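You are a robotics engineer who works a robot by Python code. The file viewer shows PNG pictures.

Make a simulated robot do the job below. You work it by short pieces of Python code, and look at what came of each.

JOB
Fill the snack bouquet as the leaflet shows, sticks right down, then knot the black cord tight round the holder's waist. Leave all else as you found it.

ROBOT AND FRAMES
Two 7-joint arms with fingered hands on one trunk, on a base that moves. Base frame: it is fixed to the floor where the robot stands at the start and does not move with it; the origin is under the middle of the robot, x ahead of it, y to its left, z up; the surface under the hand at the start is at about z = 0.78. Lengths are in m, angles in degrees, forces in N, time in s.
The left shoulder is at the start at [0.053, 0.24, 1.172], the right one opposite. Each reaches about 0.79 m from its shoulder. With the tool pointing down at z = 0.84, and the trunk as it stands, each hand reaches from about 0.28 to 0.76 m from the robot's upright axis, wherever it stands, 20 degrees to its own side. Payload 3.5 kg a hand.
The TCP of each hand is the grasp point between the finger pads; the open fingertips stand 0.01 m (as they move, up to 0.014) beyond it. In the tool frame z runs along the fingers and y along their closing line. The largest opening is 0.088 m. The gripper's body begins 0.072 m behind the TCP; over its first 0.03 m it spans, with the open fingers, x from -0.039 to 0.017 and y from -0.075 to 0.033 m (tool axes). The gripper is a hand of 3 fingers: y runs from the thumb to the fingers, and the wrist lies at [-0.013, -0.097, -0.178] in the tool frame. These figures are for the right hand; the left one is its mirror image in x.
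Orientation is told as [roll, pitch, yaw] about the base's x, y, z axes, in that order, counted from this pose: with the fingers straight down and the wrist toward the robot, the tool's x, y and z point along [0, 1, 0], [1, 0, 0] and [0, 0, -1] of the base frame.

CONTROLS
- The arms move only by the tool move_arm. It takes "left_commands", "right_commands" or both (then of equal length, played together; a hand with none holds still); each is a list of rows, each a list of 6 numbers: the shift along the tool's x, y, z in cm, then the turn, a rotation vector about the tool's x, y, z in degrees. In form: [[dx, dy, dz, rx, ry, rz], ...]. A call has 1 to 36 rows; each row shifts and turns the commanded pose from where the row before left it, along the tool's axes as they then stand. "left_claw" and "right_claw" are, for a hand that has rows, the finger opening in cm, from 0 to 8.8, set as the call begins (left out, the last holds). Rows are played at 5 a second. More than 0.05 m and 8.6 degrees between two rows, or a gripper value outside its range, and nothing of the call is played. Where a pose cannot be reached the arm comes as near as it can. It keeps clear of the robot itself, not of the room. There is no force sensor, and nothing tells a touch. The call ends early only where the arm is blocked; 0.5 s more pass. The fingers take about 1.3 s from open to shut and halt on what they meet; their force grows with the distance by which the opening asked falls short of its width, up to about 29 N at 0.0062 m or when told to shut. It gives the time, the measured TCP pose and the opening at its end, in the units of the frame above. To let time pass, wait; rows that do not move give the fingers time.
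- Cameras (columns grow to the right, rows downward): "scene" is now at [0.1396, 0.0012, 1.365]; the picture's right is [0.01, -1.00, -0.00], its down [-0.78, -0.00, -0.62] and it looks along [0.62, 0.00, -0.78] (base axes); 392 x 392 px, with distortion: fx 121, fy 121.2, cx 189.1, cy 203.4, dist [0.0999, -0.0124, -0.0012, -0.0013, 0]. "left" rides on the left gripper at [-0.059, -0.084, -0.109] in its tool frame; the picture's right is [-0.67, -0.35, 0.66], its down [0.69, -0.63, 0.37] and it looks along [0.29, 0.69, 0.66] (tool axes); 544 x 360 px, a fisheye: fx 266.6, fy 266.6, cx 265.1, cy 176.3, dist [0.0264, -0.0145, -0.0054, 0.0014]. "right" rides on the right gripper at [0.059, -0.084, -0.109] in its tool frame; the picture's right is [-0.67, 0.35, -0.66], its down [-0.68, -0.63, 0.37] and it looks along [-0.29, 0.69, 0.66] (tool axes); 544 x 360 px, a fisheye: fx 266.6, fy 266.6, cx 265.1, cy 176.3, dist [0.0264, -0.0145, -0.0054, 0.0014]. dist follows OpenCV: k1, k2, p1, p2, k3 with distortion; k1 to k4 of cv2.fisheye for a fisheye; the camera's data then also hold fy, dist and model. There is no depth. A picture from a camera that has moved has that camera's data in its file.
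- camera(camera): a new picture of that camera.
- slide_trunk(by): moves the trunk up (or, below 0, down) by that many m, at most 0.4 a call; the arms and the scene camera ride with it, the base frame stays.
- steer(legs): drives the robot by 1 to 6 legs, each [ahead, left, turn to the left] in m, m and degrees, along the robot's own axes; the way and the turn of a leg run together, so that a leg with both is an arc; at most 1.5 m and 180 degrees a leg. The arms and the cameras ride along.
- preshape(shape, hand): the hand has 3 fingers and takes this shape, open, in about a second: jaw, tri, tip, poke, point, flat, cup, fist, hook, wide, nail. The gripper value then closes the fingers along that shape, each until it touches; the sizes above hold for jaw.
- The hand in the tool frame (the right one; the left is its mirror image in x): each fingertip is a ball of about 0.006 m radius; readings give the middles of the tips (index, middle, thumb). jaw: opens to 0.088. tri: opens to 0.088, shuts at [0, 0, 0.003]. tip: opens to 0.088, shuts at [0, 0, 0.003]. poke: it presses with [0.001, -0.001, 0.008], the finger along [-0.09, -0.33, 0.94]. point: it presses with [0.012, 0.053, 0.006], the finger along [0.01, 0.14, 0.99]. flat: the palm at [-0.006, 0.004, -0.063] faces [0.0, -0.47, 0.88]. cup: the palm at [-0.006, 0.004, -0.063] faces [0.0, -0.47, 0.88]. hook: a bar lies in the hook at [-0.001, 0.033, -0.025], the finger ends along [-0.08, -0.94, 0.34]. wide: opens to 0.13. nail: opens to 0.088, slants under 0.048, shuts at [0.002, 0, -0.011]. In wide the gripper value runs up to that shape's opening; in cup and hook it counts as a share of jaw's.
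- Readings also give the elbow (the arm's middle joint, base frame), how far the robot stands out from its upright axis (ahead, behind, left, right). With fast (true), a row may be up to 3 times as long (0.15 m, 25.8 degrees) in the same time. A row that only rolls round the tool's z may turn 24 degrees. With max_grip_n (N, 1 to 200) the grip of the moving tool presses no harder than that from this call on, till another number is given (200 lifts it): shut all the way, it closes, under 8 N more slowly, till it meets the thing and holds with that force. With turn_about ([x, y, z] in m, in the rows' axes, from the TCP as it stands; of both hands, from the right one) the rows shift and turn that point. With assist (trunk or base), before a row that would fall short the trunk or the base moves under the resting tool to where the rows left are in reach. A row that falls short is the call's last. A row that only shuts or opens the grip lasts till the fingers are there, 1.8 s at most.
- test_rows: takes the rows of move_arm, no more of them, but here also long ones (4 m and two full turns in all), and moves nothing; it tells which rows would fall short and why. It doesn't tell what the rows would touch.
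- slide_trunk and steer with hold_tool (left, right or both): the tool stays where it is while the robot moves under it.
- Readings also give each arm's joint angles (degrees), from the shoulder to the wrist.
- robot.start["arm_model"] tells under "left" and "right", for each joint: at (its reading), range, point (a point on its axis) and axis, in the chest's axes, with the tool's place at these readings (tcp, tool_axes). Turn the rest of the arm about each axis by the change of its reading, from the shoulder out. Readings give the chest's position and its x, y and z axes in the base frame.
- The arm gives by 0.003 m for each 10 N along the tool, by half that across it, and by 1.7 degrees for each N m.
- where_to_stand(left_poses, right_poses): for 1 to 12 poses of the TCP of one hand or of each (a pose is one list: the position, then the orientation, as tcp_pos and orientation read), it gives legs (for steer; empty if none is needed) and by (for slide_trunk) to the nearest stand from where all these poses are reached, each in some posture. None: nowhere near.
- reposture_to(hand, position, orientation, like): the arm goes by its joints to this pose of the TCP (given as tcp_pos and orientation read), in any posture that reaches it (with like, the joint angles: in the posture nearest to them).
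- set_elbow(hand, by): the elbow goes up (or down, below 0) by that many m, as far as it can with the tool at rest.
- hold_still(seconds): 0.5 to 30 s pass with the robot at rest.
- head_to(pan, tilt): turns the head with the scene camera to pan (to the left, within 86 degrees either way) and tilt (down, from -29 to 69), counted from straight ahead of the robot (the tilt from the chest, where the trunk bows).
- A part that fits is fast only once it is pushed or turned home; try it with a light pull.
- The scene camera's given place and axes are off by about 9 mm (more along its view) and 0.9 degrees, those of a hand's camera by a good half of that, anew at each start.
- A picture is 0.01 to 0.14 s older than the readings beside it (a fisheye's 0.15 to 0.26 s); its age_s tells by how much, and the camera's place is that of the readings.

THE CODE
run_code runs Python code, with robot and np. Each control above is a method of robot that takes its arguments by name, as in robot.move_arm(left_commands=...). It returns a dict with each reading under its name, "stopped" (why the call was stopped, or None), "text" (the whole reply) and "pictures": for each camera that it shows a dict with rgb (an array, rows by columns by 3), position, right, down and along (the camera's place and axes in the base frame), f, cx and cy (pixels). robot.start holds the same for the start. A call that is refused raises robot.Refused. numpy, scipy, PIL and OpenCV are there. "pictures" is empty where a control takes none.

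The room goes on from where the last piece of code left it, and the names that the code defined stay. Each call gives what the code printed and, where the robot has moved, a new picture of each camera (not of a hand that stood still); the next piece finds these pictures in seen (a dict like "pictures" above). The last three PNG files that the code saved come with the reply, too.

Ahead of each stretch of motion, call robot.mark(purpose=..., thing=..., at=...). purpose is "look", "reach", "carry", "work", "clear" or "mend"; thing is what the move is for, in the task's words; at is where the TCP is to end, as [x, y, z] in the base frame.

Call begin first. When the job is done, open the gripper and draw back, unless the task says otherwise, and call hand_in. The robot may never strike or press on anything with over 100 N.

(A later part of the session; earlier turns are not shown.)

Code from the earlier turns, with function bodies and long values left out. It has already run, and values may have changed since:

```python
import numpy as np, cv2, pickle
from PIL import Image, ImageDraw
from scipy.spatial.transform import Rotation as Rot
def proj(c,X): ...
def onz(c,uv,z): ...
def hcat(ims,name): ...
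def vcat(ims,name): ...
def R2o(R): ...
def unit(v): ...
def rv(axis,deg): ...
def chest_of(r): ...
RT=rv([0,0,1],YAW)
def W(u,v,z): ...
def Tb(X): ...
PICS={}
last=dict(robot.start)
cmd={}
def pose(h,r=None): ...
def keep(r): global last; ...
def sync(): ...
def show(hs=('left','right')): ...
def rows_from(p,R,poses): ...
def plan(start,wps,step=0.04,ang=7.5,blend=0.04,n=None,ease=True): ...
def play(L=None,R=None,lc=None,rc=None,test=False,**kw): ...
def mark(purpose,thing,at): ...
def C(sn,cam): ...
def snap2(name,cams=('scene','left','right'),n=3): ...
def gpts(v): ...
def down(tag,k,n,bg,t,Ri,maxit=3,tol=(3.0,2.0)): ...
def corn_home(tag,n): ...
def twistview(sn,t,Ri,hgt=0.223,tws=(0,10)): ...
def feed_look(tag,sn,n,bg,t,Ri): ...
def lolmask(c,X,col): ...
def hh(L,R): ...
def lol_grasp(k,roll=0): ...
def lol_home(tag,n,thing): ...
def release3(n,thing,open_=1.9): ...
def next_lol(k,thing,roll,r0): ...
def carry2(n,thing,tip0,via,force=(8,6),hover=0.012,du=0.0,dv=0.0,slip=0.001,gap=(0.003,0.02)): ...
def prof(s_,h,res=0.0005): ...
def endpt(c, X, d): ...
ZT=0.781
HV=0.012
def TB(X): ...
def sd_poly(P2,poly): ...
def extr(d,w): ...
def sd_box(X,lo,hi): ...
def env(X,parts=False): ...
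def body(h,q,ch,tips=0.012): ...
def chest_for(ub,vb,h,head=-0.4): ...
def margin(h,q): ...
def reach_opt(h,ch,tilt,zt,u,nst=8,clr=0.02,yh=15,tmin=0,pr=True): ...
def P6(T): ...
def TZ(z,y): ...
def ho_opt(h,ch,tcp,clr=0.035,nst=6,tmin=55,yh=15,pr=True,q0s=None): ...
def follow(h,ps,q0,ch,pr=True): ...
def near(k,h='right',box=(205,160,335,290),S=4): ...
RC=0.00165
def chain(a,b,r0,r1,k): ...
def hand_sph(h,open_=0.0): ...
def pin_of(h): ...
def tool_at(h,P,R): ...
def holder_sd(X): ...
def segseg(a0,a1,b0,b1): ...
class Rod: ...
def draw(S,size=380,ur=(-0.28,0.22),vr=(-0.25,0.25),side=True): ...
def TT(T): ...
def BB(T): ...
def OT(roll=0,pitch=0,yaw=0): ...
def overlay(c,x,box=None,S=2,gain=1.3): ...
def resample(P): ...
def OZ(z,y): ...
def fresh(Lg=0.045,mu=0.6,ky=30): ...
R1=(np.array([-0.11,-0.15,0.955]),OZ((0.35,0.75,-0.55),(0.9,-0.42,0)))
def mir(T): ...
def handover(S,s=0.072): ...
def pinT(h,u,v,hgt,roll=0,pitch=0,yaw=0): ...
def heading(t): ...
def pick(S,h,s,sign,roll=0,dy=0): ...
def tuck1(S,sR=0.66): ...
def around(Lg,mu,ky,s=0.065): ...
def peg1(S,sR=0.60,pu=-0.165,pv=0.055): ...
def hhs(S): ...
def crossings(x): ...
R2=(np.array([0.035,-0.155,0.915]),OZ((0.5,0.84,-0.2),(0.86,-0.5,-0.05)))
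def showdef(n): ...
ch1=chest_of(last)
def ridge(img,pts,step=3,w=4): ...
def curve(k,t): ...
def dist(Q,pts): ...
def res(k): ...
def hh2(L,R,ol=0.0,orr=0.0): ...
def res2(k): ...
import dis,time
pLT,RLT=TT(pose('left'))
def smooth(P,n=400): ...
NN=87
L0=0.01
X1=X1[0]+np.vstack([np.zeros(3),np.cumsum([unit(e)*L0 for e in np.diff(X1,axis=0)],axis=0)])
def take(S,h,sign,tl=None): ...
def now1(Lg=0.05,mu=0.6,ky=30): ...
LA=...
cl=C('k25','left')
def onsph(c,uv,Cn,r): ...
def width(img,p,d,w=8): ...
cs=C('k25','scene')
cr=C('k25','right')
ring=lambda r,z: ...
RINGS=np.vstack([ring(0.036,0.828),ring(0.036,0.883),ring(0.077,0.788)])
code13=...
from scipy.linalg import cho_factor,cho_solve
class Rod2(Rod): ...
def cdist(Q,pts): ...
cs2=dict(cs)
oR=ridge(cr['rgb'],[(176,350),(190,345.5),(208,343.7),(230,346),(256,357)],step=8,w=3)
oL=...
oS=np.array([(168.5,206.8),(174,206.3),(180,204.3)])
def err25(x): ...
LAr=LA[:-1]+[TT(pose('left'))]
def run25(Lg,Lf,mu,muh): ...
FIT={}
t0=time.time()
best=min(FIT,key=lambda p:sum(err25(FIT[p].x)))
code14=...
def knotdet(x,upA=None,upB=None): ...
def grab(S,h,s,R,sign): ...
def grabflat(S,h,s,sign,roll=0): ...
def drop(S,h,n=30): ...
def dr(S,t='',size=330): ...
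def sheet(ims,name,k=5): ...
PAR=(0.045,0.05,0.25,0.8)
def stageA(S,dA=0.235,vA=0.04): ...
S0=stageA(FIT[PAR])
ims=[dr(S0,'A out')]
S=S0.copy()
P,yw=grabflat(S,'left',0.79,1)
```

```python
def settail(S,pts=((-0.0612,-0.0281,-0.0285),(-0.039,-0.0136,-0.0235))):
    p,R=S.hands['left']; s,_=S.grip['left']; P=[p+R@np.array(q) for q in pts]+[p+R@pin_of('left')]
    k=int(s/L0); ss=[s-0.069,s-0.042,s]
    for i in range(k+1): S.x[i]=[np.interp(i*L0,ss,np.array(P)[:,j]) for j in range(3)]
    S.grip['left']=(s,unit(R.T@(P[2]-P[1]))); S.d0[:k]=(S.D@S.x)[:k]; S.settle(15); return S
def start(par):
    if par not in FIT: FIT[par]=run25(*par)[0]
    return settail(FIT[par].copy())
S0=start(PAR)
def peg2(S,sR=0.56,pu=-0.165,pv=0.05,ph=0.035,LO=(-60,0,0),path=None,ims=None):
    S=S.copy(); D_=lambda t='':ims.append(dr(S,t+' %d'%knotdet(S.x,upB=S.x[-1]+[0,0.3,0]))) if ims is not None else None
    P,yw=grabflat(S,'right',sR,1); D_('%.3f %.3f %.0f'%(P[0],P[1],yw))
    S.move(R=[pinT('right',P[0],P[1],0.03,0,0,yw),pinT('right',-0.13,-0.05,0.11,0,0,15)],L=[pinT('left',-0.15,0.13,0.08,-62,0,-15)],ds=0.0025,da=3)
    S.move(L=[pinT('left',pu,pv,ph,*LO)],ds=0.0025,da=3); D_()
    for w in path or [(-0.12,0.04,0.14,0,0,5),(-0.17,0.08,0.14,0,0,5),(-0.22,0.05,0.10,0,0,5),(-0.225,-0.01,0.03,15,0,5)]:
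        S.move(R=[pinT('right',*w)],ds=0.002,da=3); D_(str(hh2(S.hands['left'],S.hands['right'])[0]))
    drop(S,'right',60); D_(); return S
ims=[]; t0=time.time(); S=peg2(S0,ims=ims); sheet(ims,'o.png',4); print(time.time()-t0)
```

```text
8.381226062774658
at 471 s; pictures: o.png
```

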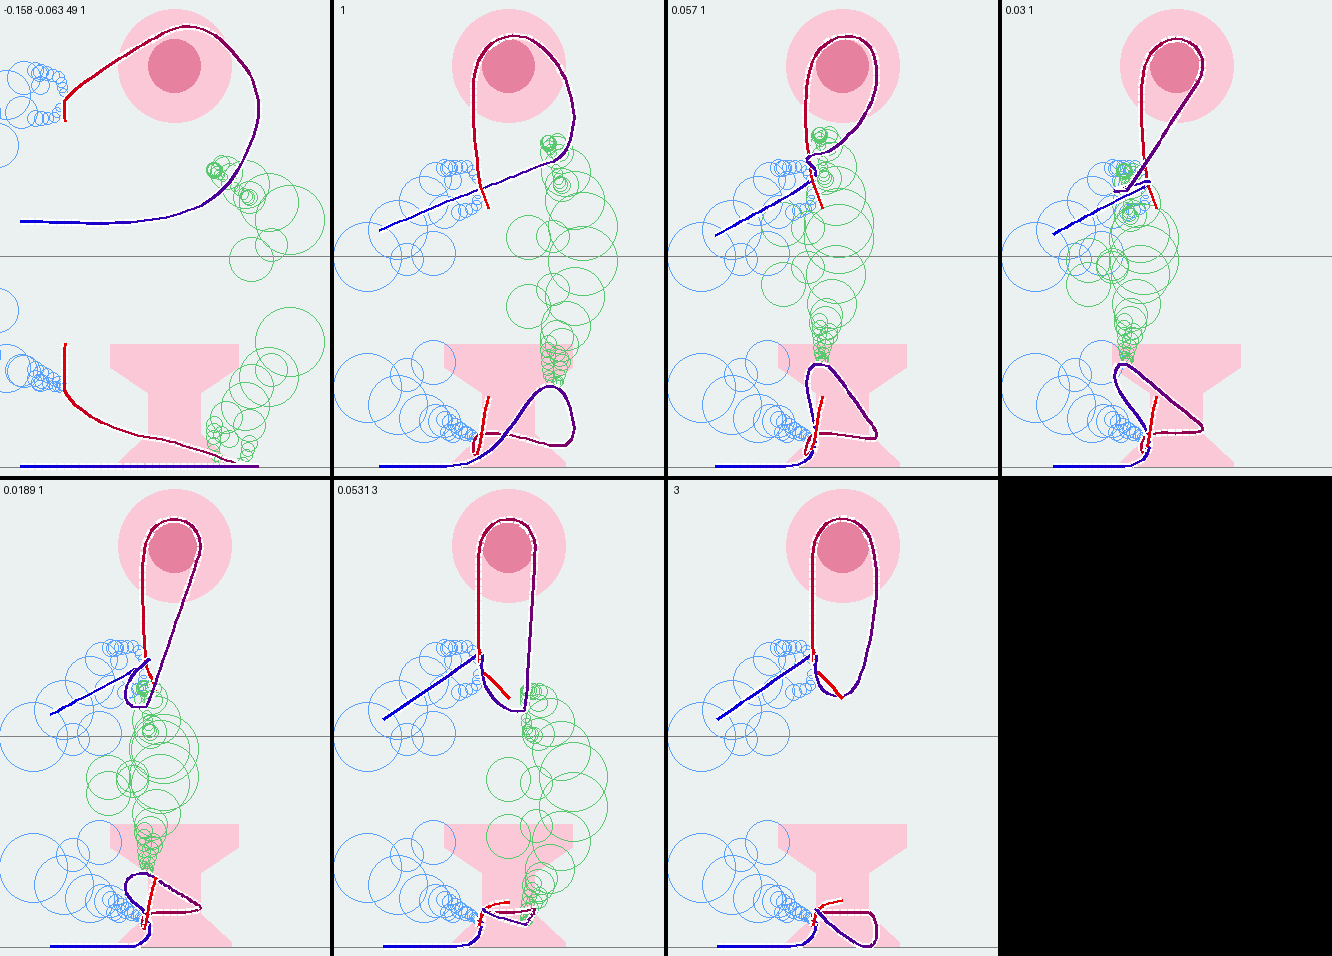

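```python
code15='''
def view3(S,az=200,el=30,cen=(-0.15,0.03,0.83),span=0.30,size=330,t=''):
    a,e=np.radians([az,el]); f=np.array([np.cos(e)*np.cos(a),np.cos(e)*np.sin(a),np.sin(e)]); r_=unit(np.cross([0,0,1.],f)); u_=np.cross(f,r_); k=size/span
    Pj=lambda X:(size/2+k*((X-cen)@r_),size/2-k*((X-cen)@u_)); im=Image.new('RGB',(size,size),(225,238,238)); d=ImageDraw.Draw(im,'RGBA'); cen=np.array(cen); it=[]
    for i in range(NN-1): d.line([Pj(np.r_[S.x[i,:2],ZT]),Pj(np.r_[S.x[i+1,:2],ZT])],fill=(180,195,195),width=3)
    th=np.linspace(0,2*np.pi,25)
    for z in np.arange(0.782,0.90,0.004):
        rr=np.interp(z,[0.788,0.828,0.883,0.918],[0.077,0.036,0.036,0.0565]); d.polygon([Pj(np.array([rr*np.cos(q),HV+rr*np.sin(q),z])) for q in th],fill=(250,200,215),outline=(240,180,200))
    for h,(p,R) in S.hands.items():
        s=hand_sph(h,S.open[h])
        for c,r in zip(p+s[:,:3]@R.T,s[:,3]): it.append((c@f,'s',c,r,h))
    for i in range(NN-1): it.append(((S.x[i]+S.x[i+1])@f/2,'l',i))
    for q in sorted(it,key=lambda q:q[0]):
        if q[1]=='s':
            c=Pj(q[2]); r=q[3]*k; col=(120,170,255) if q[4]=='left' else (110,210,130); d.ellipse([c[0]-r,c[1]-r,c[0]+r,c[1]+r],fill=col+(150 if q[3]<0.013 else 45,),outline=col+(255,))
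        else:
            i=q[2]; g=i/(NN-1); A,B=np.array(Pj(S.x[i])),np.array(Pj(S.x[i+1])); d.line([tuple(A+(B-A)*0.15),tuple(B-(B-A)*0.15)],fill=(255,255,255),width=8); d.line([tuple(A),tuple(B)],fill=(220,0,0) if g<0.36 else (0,0,200),width=4)
    d.text((4,4),t,fill='black'); return im
def v2(S,t=''): return vcat([view3(S,180,89.9,t=t),view3(S,205,25)],None)
def OL(al,de,psi):
    """left hand: fingers point al deg north of east, de deg down; index side spun psi deg from up toward north"""
    return rv([0,0,1],al)@OT(-(90-de),0,0)@rv([0,0,1],-psi)
def ORr(al,de,psi): return rv([0,0,1],-al)@OT((90-de),0,0)@rv([0,0,1],psi)
def pinR(h,u,v,hgt,R): return tool_at(h,(u,v,ZT+RC+hgt),R)
'''
open('lib15.py','w').write(code15); exec(code15)
print(OL(0,20,30).round(2)); print(ORr(0,20,30).round(2))
tl=unit(np.array([-0.059,-0.027,-0.0205]))
for q in [(0,25,0),(0,25,25),(-20,25,25),(0,25,45),(0,15,25)]: print(q,(OL(*q)@tl).round(2))
def peg3(S,sR=0.56,pu=-0.165,pv=0.05,ph=0.035,LO=(0,20,25),path=None,ims=None):
    S=S.copy(); D_=lambda t='':ims.append(v2(S,t+' det%d'%knotdet(S.x,upB=S.x[-1]+[0,0.3,0]))) if ims is not None else None
    P,yw=grabflat(S,'right',sR,1)
    S.move(R=[pinT('right',P[0],P[1],0.03,0,0,yw),pinT('right',-0.13,-0.05,0.11,0,0,15)],L=[pinT('left',-0.15,0.13,0.08,-62,0,-15)],ds=0.0025,da=3)
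    S.move(L=[pinR('left',pu,pv,ph,OL(*LO))],ds=0.0025,da=3); D_()
    for w in path:
        S.move(R=[pinT('right',*w)],ds=0.002,da=3); D_(str(hh2(S.hands['left'],S.hands['right'])[0]))
    drop(S,'right',60); D_(); return S
ims=[]; S=peg3(S0,0.56,-0.155,0.06,0.03,(-10,20,30),[(-0.125,0.06,0.135,0,0,10),(-0.18,0.08,0.135,0,0,10),(-0.22,0.06,0.11,0,0,5),(-0.23,0.04,0.04,15,0,0)],ims=ims); sheet(ims,'o.png',6)
```

```text
[[-0.5   0.87  0.  ]
 [ 0.3   0.17 -0.94]
 [-0.81 -0.47 -0.34]]
[[ 0.5   0.87 -0.  ]
 [ 0.3  -0.17  0.94]
 [ 0.81 -0.47 -0.34]]
(0, 25, 0) [-0.4  -0.09  0.91]
(0, 25, 25) [ 0.01 -0.13  0.99]
(-20, 25, 25) [-0.04 -0.12  0.99]
(0, 25, 45) [ 0.33 -0.1   0.94]
(0, 15, 25) [0.01 0.04 1.  ]
at 471 s; pictures: o.png
```

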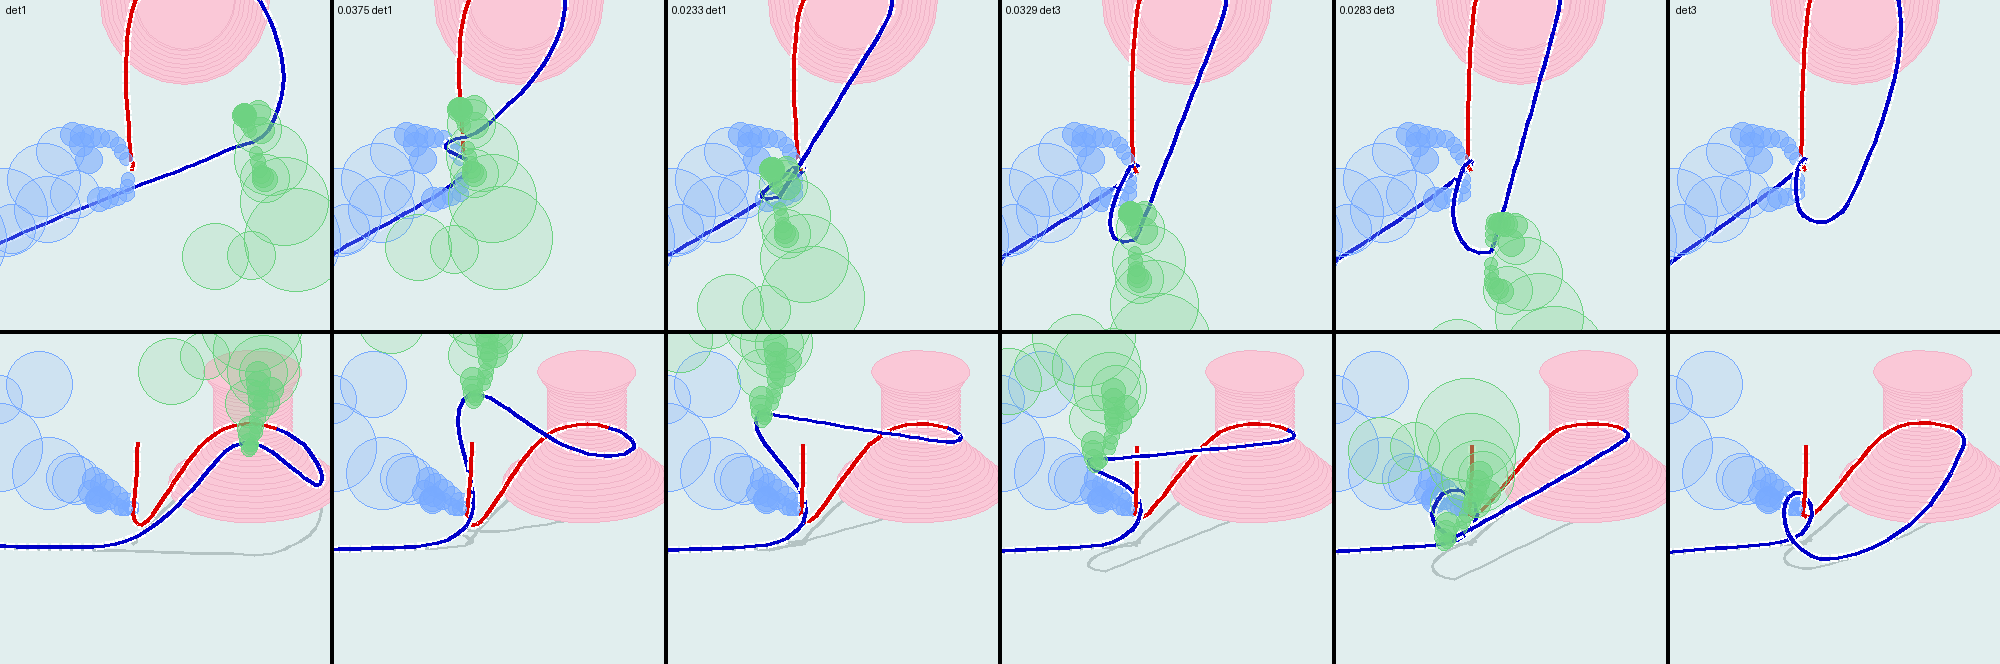

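```python
Sp=S
def looplen(S):
    x=S.x; D=np.linalg.norm(x[:,None]-x,axis=2); i,j=np.nonzero(np.triu(D<0.009,15)); return (j-i).min()*L0 if len(i) else None
def rest(S,ims=None,sA=0.03,RO=(0,25,0)):
    S=S.copy(); D_=lambda t='':ims.append(vcat([dr(S,t+' det%d'%knotdet(S.x,upB=S.x[-1]+[0,0.3,0])),view3(S,205,25)],None)) if ims is not None else None
    P=grab(S,'right',sA,ORr(*RO),-1); print('RH pinch',P,hh2(S.hands['left'],S.hands['right']))
    del S.grip['left']; S.open['left']=0.014; p,R=S.hands['left']; S.move(L=[(p+R@[0,0,-0.05],R)],ds=0.002); del S.hands['left']; S.settle(20); D_('LH off')
    S.move(R=[pinR('right',-0.16,-0.03,0.08,ORr(0,35,-20))],ds=0.002); D_('RH out')
    P,yw=grabflat(S,'left',0.81,1); print('LH pick',P,yw)
    S.move(L=[pinT('left',P[0],P[1],0.03,0,0,yw),pinT('left',-0.16,0.15,0.07,0,0,-20)],ds=0.002); D_('LH up')
    for u,v in [(-0.13,0.17),(-0.09,0.22),(-0.06,0.25)]:
        S.move(L=[pinT('left',u,HV+v,0.075,0,0,-20)],R=[pinR('right',u,HV-v,0.075,ORr(0,45,-45))],ds=0.002); D_(str(looplen(S)))
    return S
ims=[]; S=rest(Sp,ims); sheet(ims,'o.png',6)
```

```text
RH pinch [-0.1517  0.0588  0.8514] (np.float64(0.0149), np.int64(11), np.int64(10))
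LH pick [-0.1601  0.0693  0.7826] 20.728022053451827
at 471 s; pictures: o.png
```

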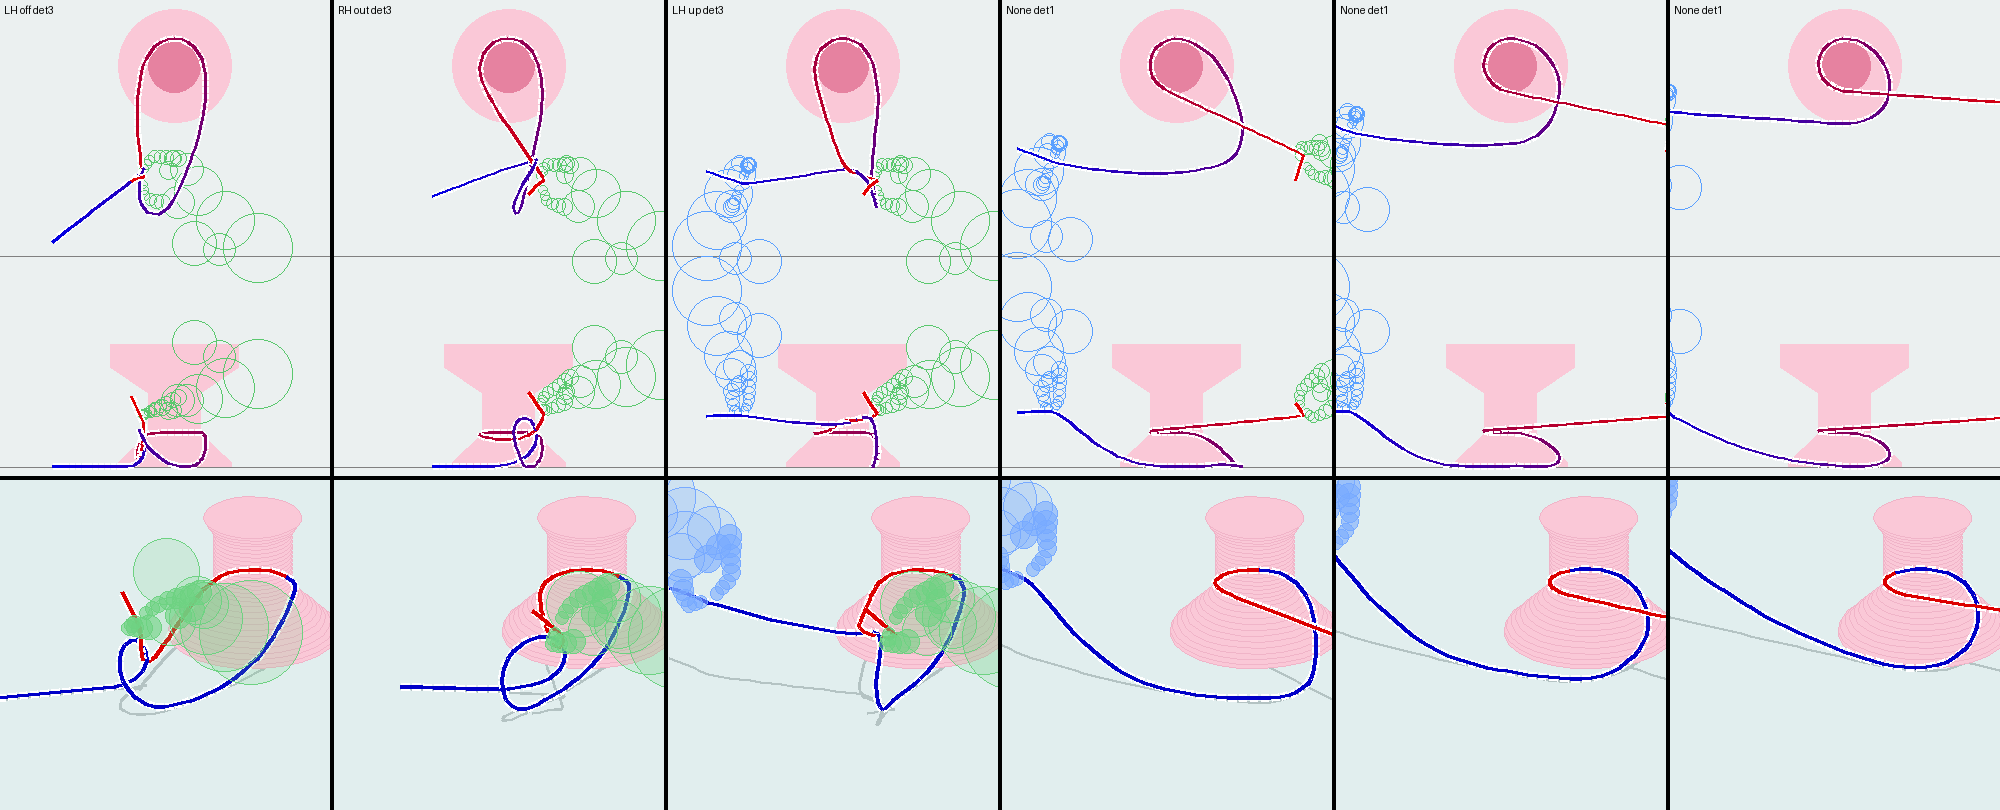

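```python
_hs=hand_sph
def hand_sph(h,open_=0.0):
    s=_hs(h,open_)
    if open_==0: s=np.vstack([s,[[*(pin_of(h)+[0,y,-0.003]),0.0055] for y in(-0.004,0.004)]])
    return s
_step=Rod2.step
def stepm(S,iters=7):
    r=_step(S,iters)
    if getattr(S,'watch',None) is not None: S.watch.append((np.linalg.norm(S.x[40:]-S.x[0],axis=1).min(),*S.x[0]))
    return r
Rod2.step=stepm
PARS=[(0.045,0.05,0.25,0.8),(0.035,0.07,0.3,0.8),(0.055,0.03,0.35,0.8),(0.03,0.05,0.2,0.8),(0.045,0.07,0.5,0.8)]
ST={p:start(p) for p in PARS}
def peg4(S,sR,peg,LO,path,ims=None,lift=(-0.115,-0.04,0.11,0,0,15)):
    S=S.copy(); S.watch=None; D_=lambda t='':ims.append(v2(S,t+' det%d'%knotdet(S.x,upB=S.x[-1]+[0,0.3,0]))) if ims is not None else None
    P,yw=grabflat(S,'right',sR,1)
    S.move(R=[pinT('right',P[0],P[1],0.03,0,0,yw),pinT('right',*lift)],L=[pinT('left',-0.15,0.14,0.08,-62,0,-15)],ds=0.003,da=3)
    S.move(L=[pinR('left',*peg,OL(*LO))],ds=0.003,da=3); D_(); S.watch=[]
    if ims is None or len(ims)>50: S.move(R=[pinT('right',*w) for w in path],ds=0.0025,da=3)
    else:
        for w in path: S.move(R=[pinT('right',*w)],ds=0.0025,da=3); D_(str(hh2(S.hands['left'],S.hands['right'])[0]))
    drop(S,'right',50); D_(); Wt=np.array(S.watch); S.watch=None
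    return S,'det %d tipgap %.0f tipmove %.0f Bend %s'%(knotdet(S.x,upB=S.x[-1]+[0,0.3,0]),Wt[:,0].min()*1000,np.linalg.norm(Wt[:,1:]-Wt[0,1:],axis=1).max()*1000,S.x[-1].round(3))
PATH=[(-0.115,0.06,0.135,0,0,10),(-0.18,0.085,0.14,0,0,10),(-0.225,0.06,0.115,0,0,5),(-0.235,0.04,0.04,15,0,0)]
ims=[];t0=time.time(); RES={}
for p in PARS:
    S,txt=peg4(ST[p],0.56,(-0.16,0.06,0.03),(-10,20,30),PATH); RES[p]=S; print(p,txt,round(time.time()-t0)); ims.append(v2(S,str(p)))
sheet(ims,'o.png',6)
```

```text
(0.045, 0.05, 0.25, 0.8) det 3 tipgap 15 tipmove 3 Bend [-0.233  0.185  0.783] 7
(0.035, 0.07, 0.3, 0.8) det 3 tipgap 14 tipmove 2 Bend [-0.234  0.186  0.783] 13
(0.055, 0.03, 0.35, 0.8) det 3 tipgap 16 tipmove 6 Bend [-0.225  0.184  0.783] 19
(0.03, 0.05, 0.2, 0.8) det 3 tipgap 14 tipmove 9 Bend [-0.238  0.181  0.783] 25
(0.045, 0.07, 0.5, 0.8) det 3 tipgap 14 tipmove 2 Bend [-0.225  0.193  0.783] 31
at 471 s; pictures: o.png
```

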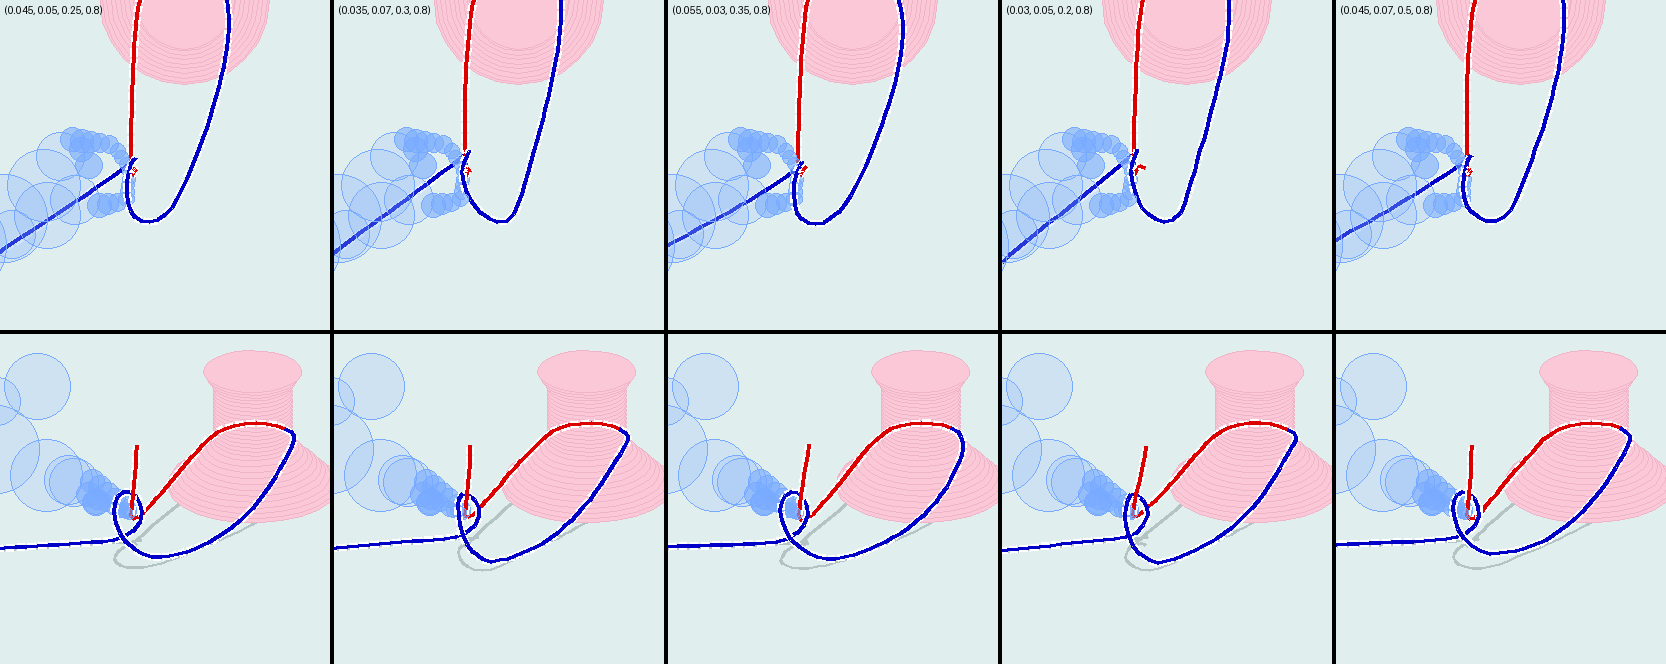

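```python
def PO(T): p,R=BB(T); return [float(x) for x in list(p)+list(R2o(R))]
LP=[pinT('left',-0.15,0.14,0.08,-62,0,-15),pinR('left',-0.16,0.06,0.03,OL(-10,20,30)),pinT('left',-0.21,0.15,0,0,0,25),pinT('left',-0.21,0.15,0.06,0,0,0),pinT('left',-0.06,0.31,0.075,0,0,-20)]
RP_=[pinT('right',-0.158,-0.063,0,0,0,49),pinT('right',-0.115,-0.04,0.11,0,0,15)]+[pinT('right',*w) for w in PATH]+[pinR('right',-0.155,0.06,0.07,ORr(0,25,0)),pinR('right',-0.06,-0.29,0.075,ORr(0,45,-45))]
r=robot.where_to_stand(left_poses=[PO(T) for T in LP],right_poses=[PO(T) for T in RP_]); print(r['text'])
print(last['robot x, y, heading'],Tb(list(last['robot x, y, heading'][:2])+[0]),last['trunk travel left (down, up)'])
print([ (k,PICS[k]['read'].get('right_joint angles'),PICS[k]['read'].get('left_joint angles'),PICS[k]['read'].get('trunk travel left (down, up)')) for k in ('k16','k18')])
for ub,h in [(-0.48,0.15),(-0.56,0.15),(-0.56,0.05),(-0.62,0.05),(-0.62,-0.07)]:
    ch=chest_for(ub,0.06,h); print('---',ub,h)
    x=follow('left',plan(cmd['left'],[BB(T) for T in LP]),np.array(last['left_joint angles']),ch)
    y=follow('right',plan(cmd['right'],[BB(R1)]+[BB(T) for T in RP_]),np.array(last['right_joint angles']),ch)
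```

```text
legs: [[0.0, -0.075, 0.0]]
by: 0.1
[0.1682, -0.2832, 6.2] [-0.4836  0.0561  0.    ] [-0.183, 0.272]
[('k16', [39.8, -7.8, -93.0, 57.1, 20.1, -71.4, 113.6], [-19.1, 90.1, -2.3, 114.5, -39.1, -0.2, 169.5], [-0.403, 0.052]), ('k18', [28.4, 49.9, -71.4, 118.3, 2.0, -37.4, 132.3], [-19.0, 89.7, -2.3, 114.3, -39.3, 0.1, 169.2], [-0.403, 0.052])]
--- -0.48 0.15
left min clr (-0.015, 10, 'table', 0.0, 27) max err 0.0001 min margin 27 q end [ 14.  47. -42.  95.  42. -47.  38.]
right min clr (-0.005, 10, 'table', 0.0, 42) max err 0.0103 min margin 3 q end [ 30.  38. -44.  18. -53.  96.  52.]
--- -0.56 0.15
left min clr (-0.015, 10, 'table', 0.0, 35) max err 0.0002 min margin 34 q end [ 37.  48. -65.  77.  50. -34.  41.]
right min clr (-0.005, 10, 'table', 0.0, 33) max err 0.0497 min margin 4 q end [ 42.  37. -89.  13.  -8.  89.  53.]
--- -0.56 0.05
left min clr (-0.015, 10, 'table', 0.0, 33) max err 0.0002 min margin 21 q end [ 42.  63. -59. 100.  56. -49.  51.]
right min clr (-0.005, 10, 'table', 0.0, 39) max err 0.0002 min margin 4 q end [ 35.  46. -29.  37. -64.  89.  74.]
--- -0.62 0.05
left min clr (-0.015, 10, 'table', 0.0, 40) max err 0.0002 min margin 30 q end [ 58.  59. -75.  85.  65. -38.  46.]
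right min clr (-0.005, 10, 'table', 0.0, 30) max err 0.0233 min margin 3 q end [ 54.  43. -85.  16. -15.  92.  62.]
--- -0.62 -0.07
left min clr (-0.015, 10, 'table', 0.0, 9) max err 0.0002 min margin 8 q end [ 64.  73. -63. 104.  77. -56.  50.]
right min clr (-0.005, 10, 'table', 0.0, 29) max err 0.0002 min margin 12 q end [ 45.  63. -41.  56. -46.  77.  90.]
at 471 s; pictures: scene
```

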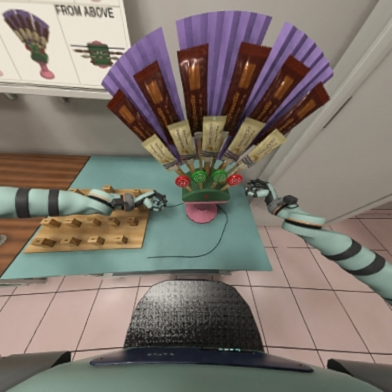

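```python
def shifted(Ts,du,dv,dz=0): return [BB((p-np.array([du,dv,dz]),R)) for p,R in Ts]
def tst(h,Ts,du,dv,dz=0,n=36):
    ps=plan(cmd[h],shifted(Ts,du,dv,dz),n=n,ease=False,blend=0.005)
    r=robot.test_rows(**{h+'_commands':rows_from(*cmd[h],ps)}); return r['text'].split('\n')[0][:300]
RP2=RP_[:-1]+[pinR('right',-0.06,-0.29,0.075,ORr(25,45,-15))]
for du,dv in [(-0.08,0),(-0.14,0),(-0.18,0)]:
    print(du,dv,'L',tst('left',[TT(cmd['left'])]+LP,du,dv)); print('   R',tst('right',[R2,R1]+RP2,du,dv))
def qs(h,Ts,ch,q0):
    q=q0; cur=cmd[h]
    for T in Ts:
        o=follow(h,plan(cur,[BB(T)]),q,ch,pr=False); cur=BB(T); yield o
o=follow('left',plan(cmd['left'],[BB(LP[0])]),np.array(last['left_joint angles']),ch1,pr=False); print(type(o),o)
print({h:[j['range'] for j in robot.start['arm_model'][h]['joints']] if 'joints' in robot.start['arm_model'][h] else robot.start['arm_model'][h] for h in('right',)})
```

```text
-0.08 0 L left hand would fall short: row 24 (row 24: joint 6, 7 at its end (1 is at the shoulder); short by 0.005 m and 4.0 degrees; another posture of the arm reaches the last pose; with assist the robot looks for a place from which the rows are in reach)
   R every row is in reach
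-0.14 0 L every row is in reach
   R every row is in reach
-0.18 0 L every row is in reach
   R every row is in reach
<class 'tuple'> (array([ 22.9529,  71.3565, -47.1582, 138.0849,  43.9843, -16.6868,  88.4972]), [(0.055, 9, 'tray', 0.0001, 21), (0.056, 4, 'rack', 0.0001, 16), (0.049, 3, 'rack', 0.0, 12), (0.042, 3, 'rack', 0.0002, 8), (0.039, 3, 'rack', 0.0, 6)])
{'right': {'at': [133.14, 56.63, -77.79, 113.2, -117.7, 107.75, -128.21], 'range': [[-66.0, 170.0], [-23.0, 147.0], [-147.0, 147.0], [2.0, 144.0], [-164.0, 164.0], [-164.0, 164.0], [-172.0, 172.0]], 'point': [[0.0371, -0.1736, 0.0009], [0.0515, -0.2311, 0.0329], [0.1023, -0.2718, 0.0956], [0.2296, -0.3412, 0.2513], [0.2536, -0.2517, 0.2763], [0.2656, -0.0578, 0.2824], [0.3035, -0.0577, 0.2425]], 'axis': [[-0.0007, -0.9555, 0.2951], [0.6855, -0.2153, -0.6955], [0.5619, -0.4512, 0.6934], [-0.7679, 0.0273, 0.64], [0.0614, 0.9976, 0.0312], [-0.149, 0.5366, -0.8306], [0.6892, 0.0019, -0.7246]], 'slides': [False, False, False, False, False, False, False], 'tcp': [0.3821, -0.0447, 0.1168], 'tool_axes': [[-0.0013, 1.0, 0.0014], [0.9934, 0.0011, 0.1144], [0.1144, 0.0015, -0.9934]]}}
at 471 s; pictures: scene
```

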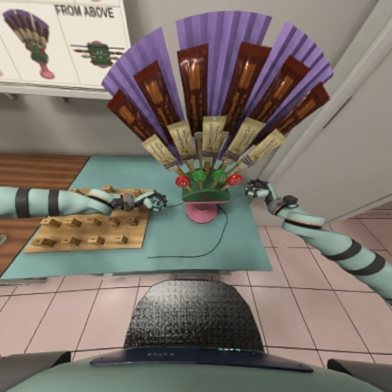

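```python
mark('reach','black cord',W(-0.116,-0.153,0.914))
r=keep(robot.steer(legs=[[-0.15,0,0]],hold_tool='left')); print(r['stopped']); sync(); show()
keep(robot.hold_still(seconds=0.5)); snap2('k26'); ch1=chest_of(last)
print(Tb(list(last['robot x, y, heading'][:2])+[0]),last['trunk travel left (down, up)'])
cl=C('k26','left'); cr=C('k26','right'); cs=C('k26','scene')
overlay(cl,np.vstack([RINGS,S0.x]),None,2).save('l.png'); overlay(cr,np.vstack([RINGS,S0.x]),None,2).save('r.png'); overlay(cs,np.vstack([RINGS[::3],S0.x]),(120,130,280,250),6).save('o.png')
```

```text
None
left uvz [-0.0498  0.157   0.882 ] rpy(table) [-62.    2.2 -19.2] gap 0.0001 q [97.8, 58.3, -116.8, 82.7, 28.2, 37.4, 115.6] elb [-0.29  0.45  1.14]
right uvz [-0.117  -0.1527  0.9129] rpy(table) [ 78.6   3.  -31. ] gap 0.0199 q [12.5, 59.3, -18.8, 126.3, 9.7, -31.2, 147.5] elb [-0.52 -0.43  0.93]
t 474.8 stopped None
[-0.6327  0.0555  0.    ] [-0.183, 0.272]
at 475 s; pictures: scene, right, l.png, r.png, o.png
```

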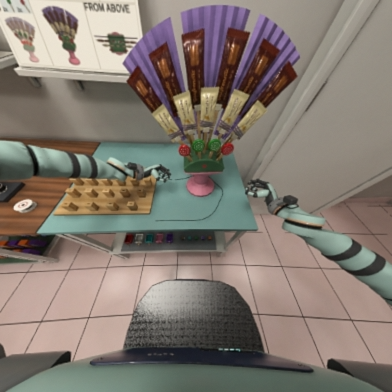

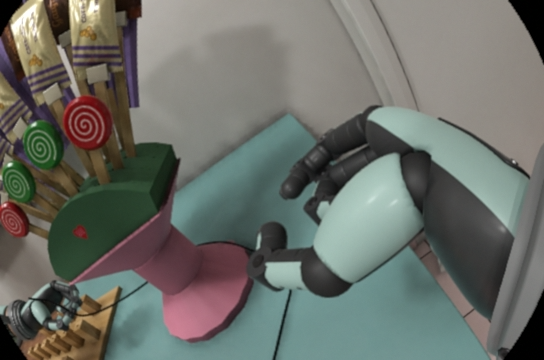

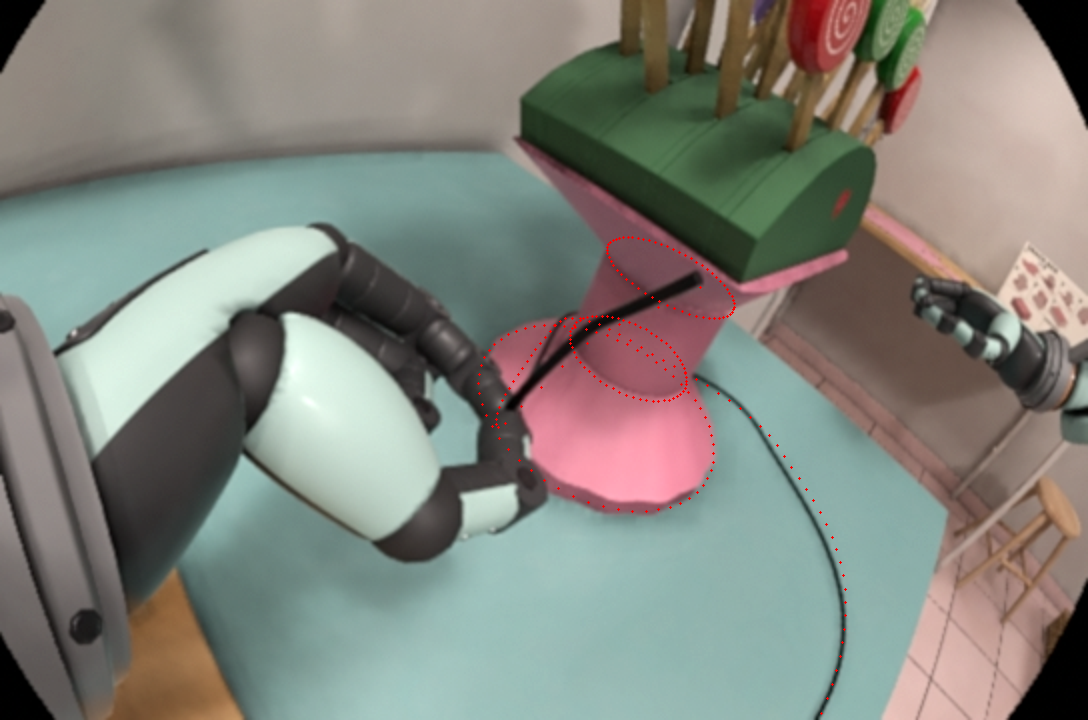

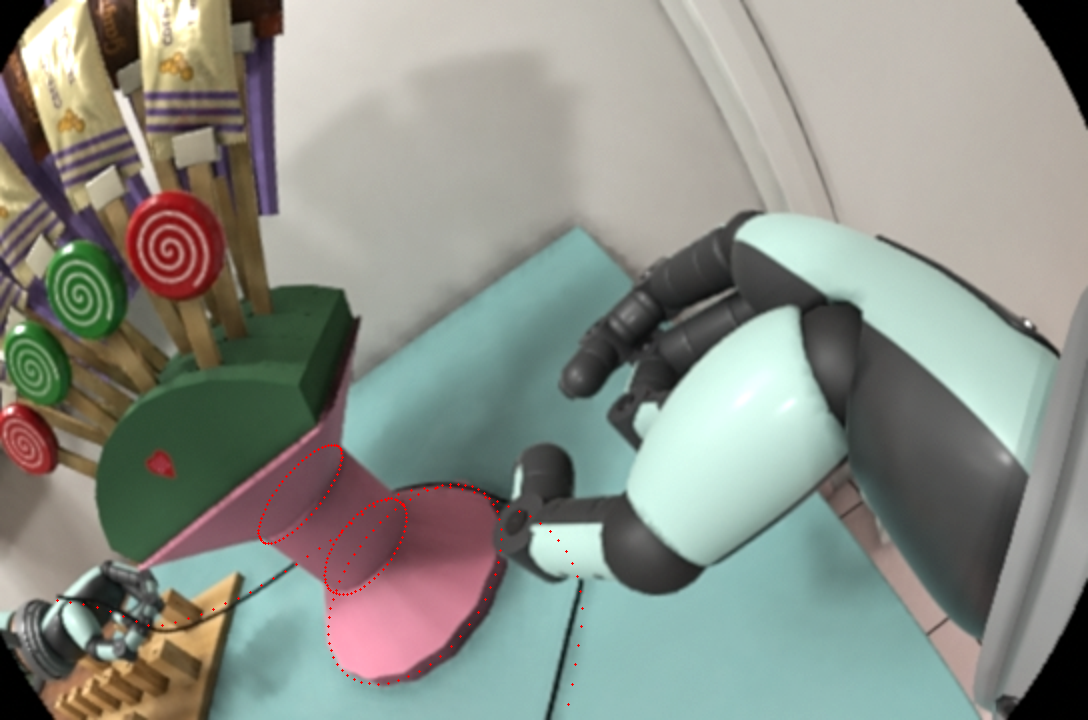

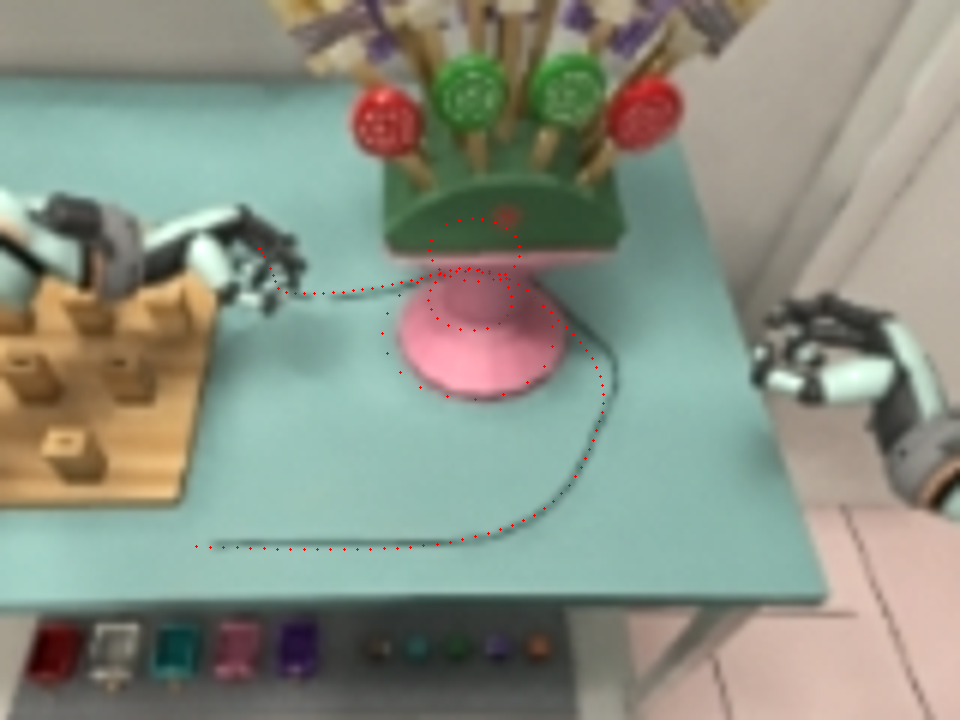

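```python
def stepm(S,iters=7):
    r=_step(S,iters)
    if getattr(S,'watch',None) is not None:
        hc=hh2(S.hands['left'],S.hands['right'])[0] if len(S.hands)==2 else 1
        S.watch.append((np.linalg.norm(S.x[40:]-S.x[0],axis=1).min(),(np.linalg.norm(np.diff(S.x,axis=0),axis=1)-L0)[10:50].max()*1e4,hc,*(S.hands['left'][1].T@(S.x[0]-S.hands['left'][0]) if 'left' in S.hands else S.x[0])))
    return r
Rod2.step=stepm
def peg5(S,sR,LO,steps,ims=None,lift=(-0.115,-0.04,0.10,0,0,20),ph=0.03):
    S=S.copy(); S.watch=None; D_=lambda t='':ims.append(v2(S,t+' det%d'%knotdet(S.x,upB=S.x[-1]+[0,0.3,0]))) if ims is not None else None
    P,yw=grabflat(S,'right',sR,1)
    S.move(R=[pinT('right',P[0],P[1],0.03,0,0,yw),pinT('right',*lift)],L=[pinT('left',-0.14,0.14,0.08,-62,0,-15)],ds=0.003,da=3)
    S.move(L=[pinR('left',*steps[0][0],ph,OL(*LO))],ds=0.003,da=3); D_(); S.watch=[]
    for l,w in steps: S.move(L=[pinR('left',*l,ph,OL(*LO))],R=[pinT('right',*w)],ds=0.0025,da=3,settle=5); D_()
    drop(S,'right',50); D_(); Wt=np.array(S.watch); S.watch=None
    return S,'det %d tipgap %.0f T %.2f hh %.0f tipmove %.0f Bend %s'%(knotdet(S.x,upB=S.x[-1]+[0,0.3,0]),Wt[:,0].min()*1000,Wt[:,1].max(),Wt[:,2].min()*1000,np.linalg.norm(Wt[:,3:]-Wt[0,3:],axis=1).max()*1000,S.x[-1].round(3))
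V={'a':[((-0.16,0.06),(-0.115,0.06,0.135,0,0,10)),((-0.14,0.06),(-0.155,0.085,0.14,0,0,10)),((-0.12,0.06),(-0.18,0.06,0.115,0,0,5)),((-0.115,0.06),(-0.19,0.045,0.04,15,0,0))],
   'b':[((-0.16,0.06),(-0.12,0.05,0.125,35,0,15)),((-0.14,0.06),(-0.155,0.07,0.13,35,0,15)),((-0.12,0.06),(-0.18,0.05,0.11,35,0,10)),((-0.115,0.06),(-0.19,0.04,0.04,35,0,0))]}
ims=[]
for k in V:
    S,txt=peg5(ST[PAR],0.565,(-10,20,30),V[k],ims); print(k,txt)
sheet(ims,'o.png',6)
```

```text
a det 3 tipgap 18 T 3.64 hh 19 tipmove 2 Bend [-0.233  0.155  0.783]
b det 3 tipgap 16 T 0.62 hh 31 tipmove 19 Bend [-0.235  0.163  0.783]
at 475 s; pictures: o.png
```

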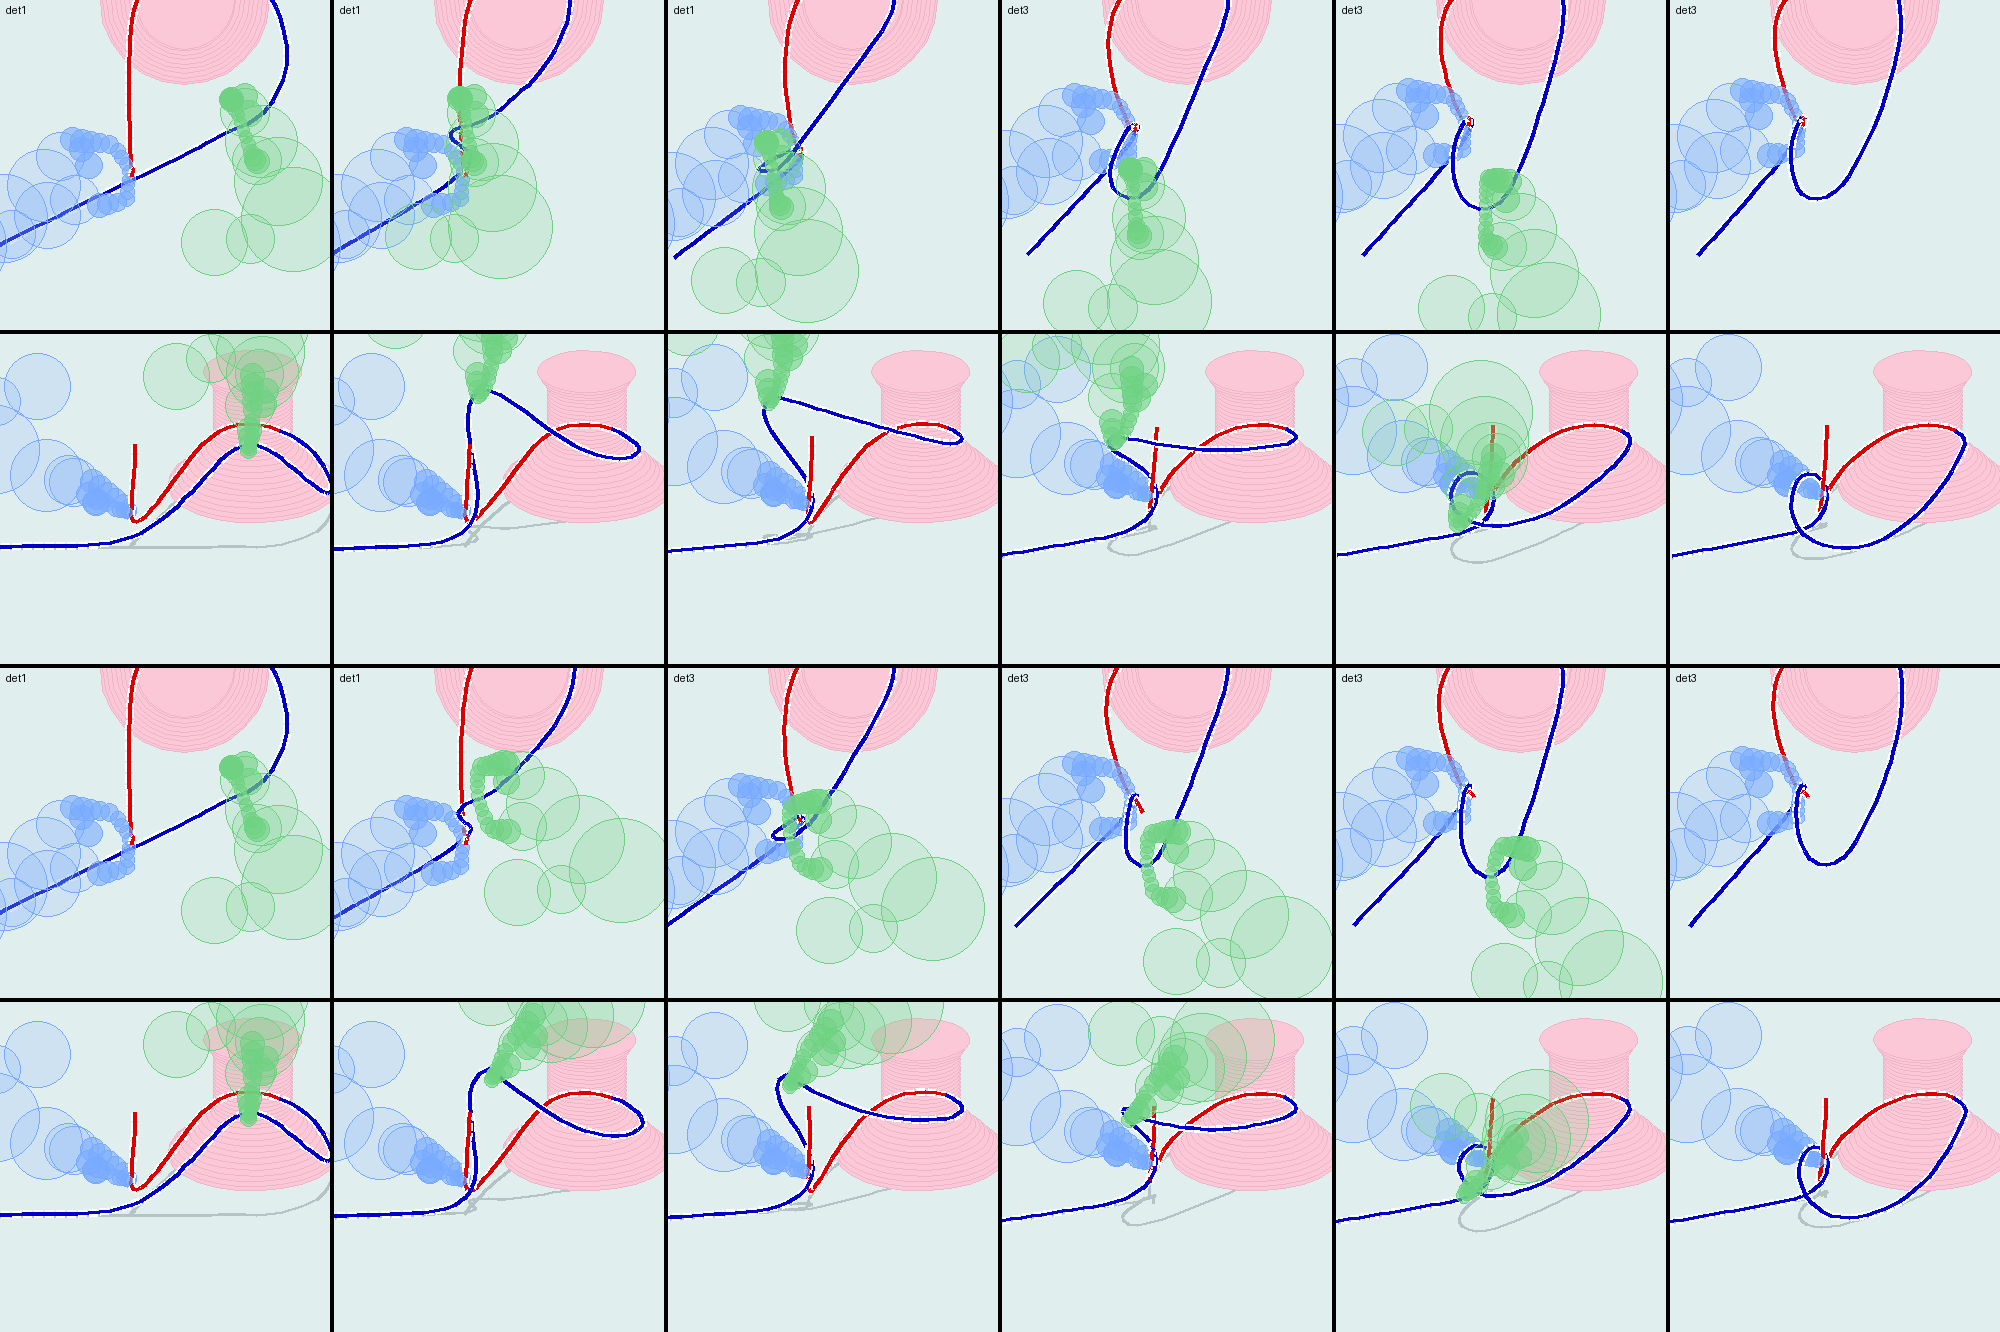

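```python
pts=ridge(cl['rgb'],[(385,219),(400,246),(414,275),(420,300),(421,320),(417,340),(410,357)],step=4)
Q=np.array([TB(onz(cl,q,0.7827)) for q in pts])[::-1]; sB=np.linalg.norm(Q[0,:2]-[-0.2115,0.223])+np.r_[0,np.cumsum(np.linalg.norm(np.diff(Q,axis=0),axis=1))]
def onQ(s): return np.array([np.interp(s,sB,Q[:,k]) for k in range(3)])
Pk=onQ(0.285); t=onQ(0.275)-onQ(0.295); yw=np.degrees(np.arctan2(-t[0],t[1])); print(Pk,yw)
Th=pinT('right',Pk[0],Pk[1],0.035,0,0,yw-5)
b=plan(cmd['right'],[BB(pinT('right',-0.15,-0.075,0.085,20,0,25)),BB(Th)],step=0.03,ang=7.5,blend=0.05); print(len(b))
y=follow('right',b,np.array(last['right_joint angles']),ch1)
r=play(None,b,test=True)
```

```text
[-0.1622 -0.0473  0.7827] 51.433589302345176
16
right min clr (0.019, 10, 'table', 0.0, 26) max err 0.0001 min margin 19 q end [  97.   62. -107.  118.   53.  -36.   68.]
TEST 16 every row is in reach
right fingertips at the last pose, as now bent (base frame): [[0.51, -0.337, 0.82], [0.506, -0.358, 0.849], [0.491, -0.363, 0.82]]
at 475 s; pictures: scene
```

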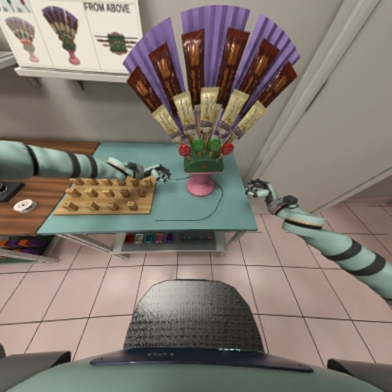

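```python
mark('reach','black cord',BB(pinT('right',Pk[0],Pk[1],0,0,0,yw-5))[0])
r=play(None,b,rc=1.3)
keep(robot.hold_still(seconds=0.5)); snap2('k27'); show()
cl=C('k27','left'); cr=C('k27','right'); pR,RR=pose('right')
PR=TB(pR+RR@pin_of('right')); print(PR)
overlay(cr,np.vstack([Q[::2],[PR[0],PR[1],0.7827]]),(100,120,460,360),3).save('r.png')
```

```text
right rows 16 err mm [1.2 0.1 0.2] deg [-0.01  0.28 -0.13] gap 0.0139
left uvz [-0.0499  0.1575  0.8822] rpy(table) [-62.    2.2 -19.2] gap 0.0001 q [97.7, 58.4, -116.7, 82.9, 28.3, 37.3, 115.5] elb [-0.29  0.45  1.14]
right uvz [-0.1587 -0.0479  0.8101] rpy(table) [ 0.1  0.2 46.2] gap 0.0139 q [94.8, 62.4, -103.6, 119.1, 55.1, -37.6, 66.7] elb [-0.3  -0.36  1.14]
t 479.4 stopped None
[-0.1608 -0.0472  0.8181]
at 479 s; pictures: scene, right, r.png
```

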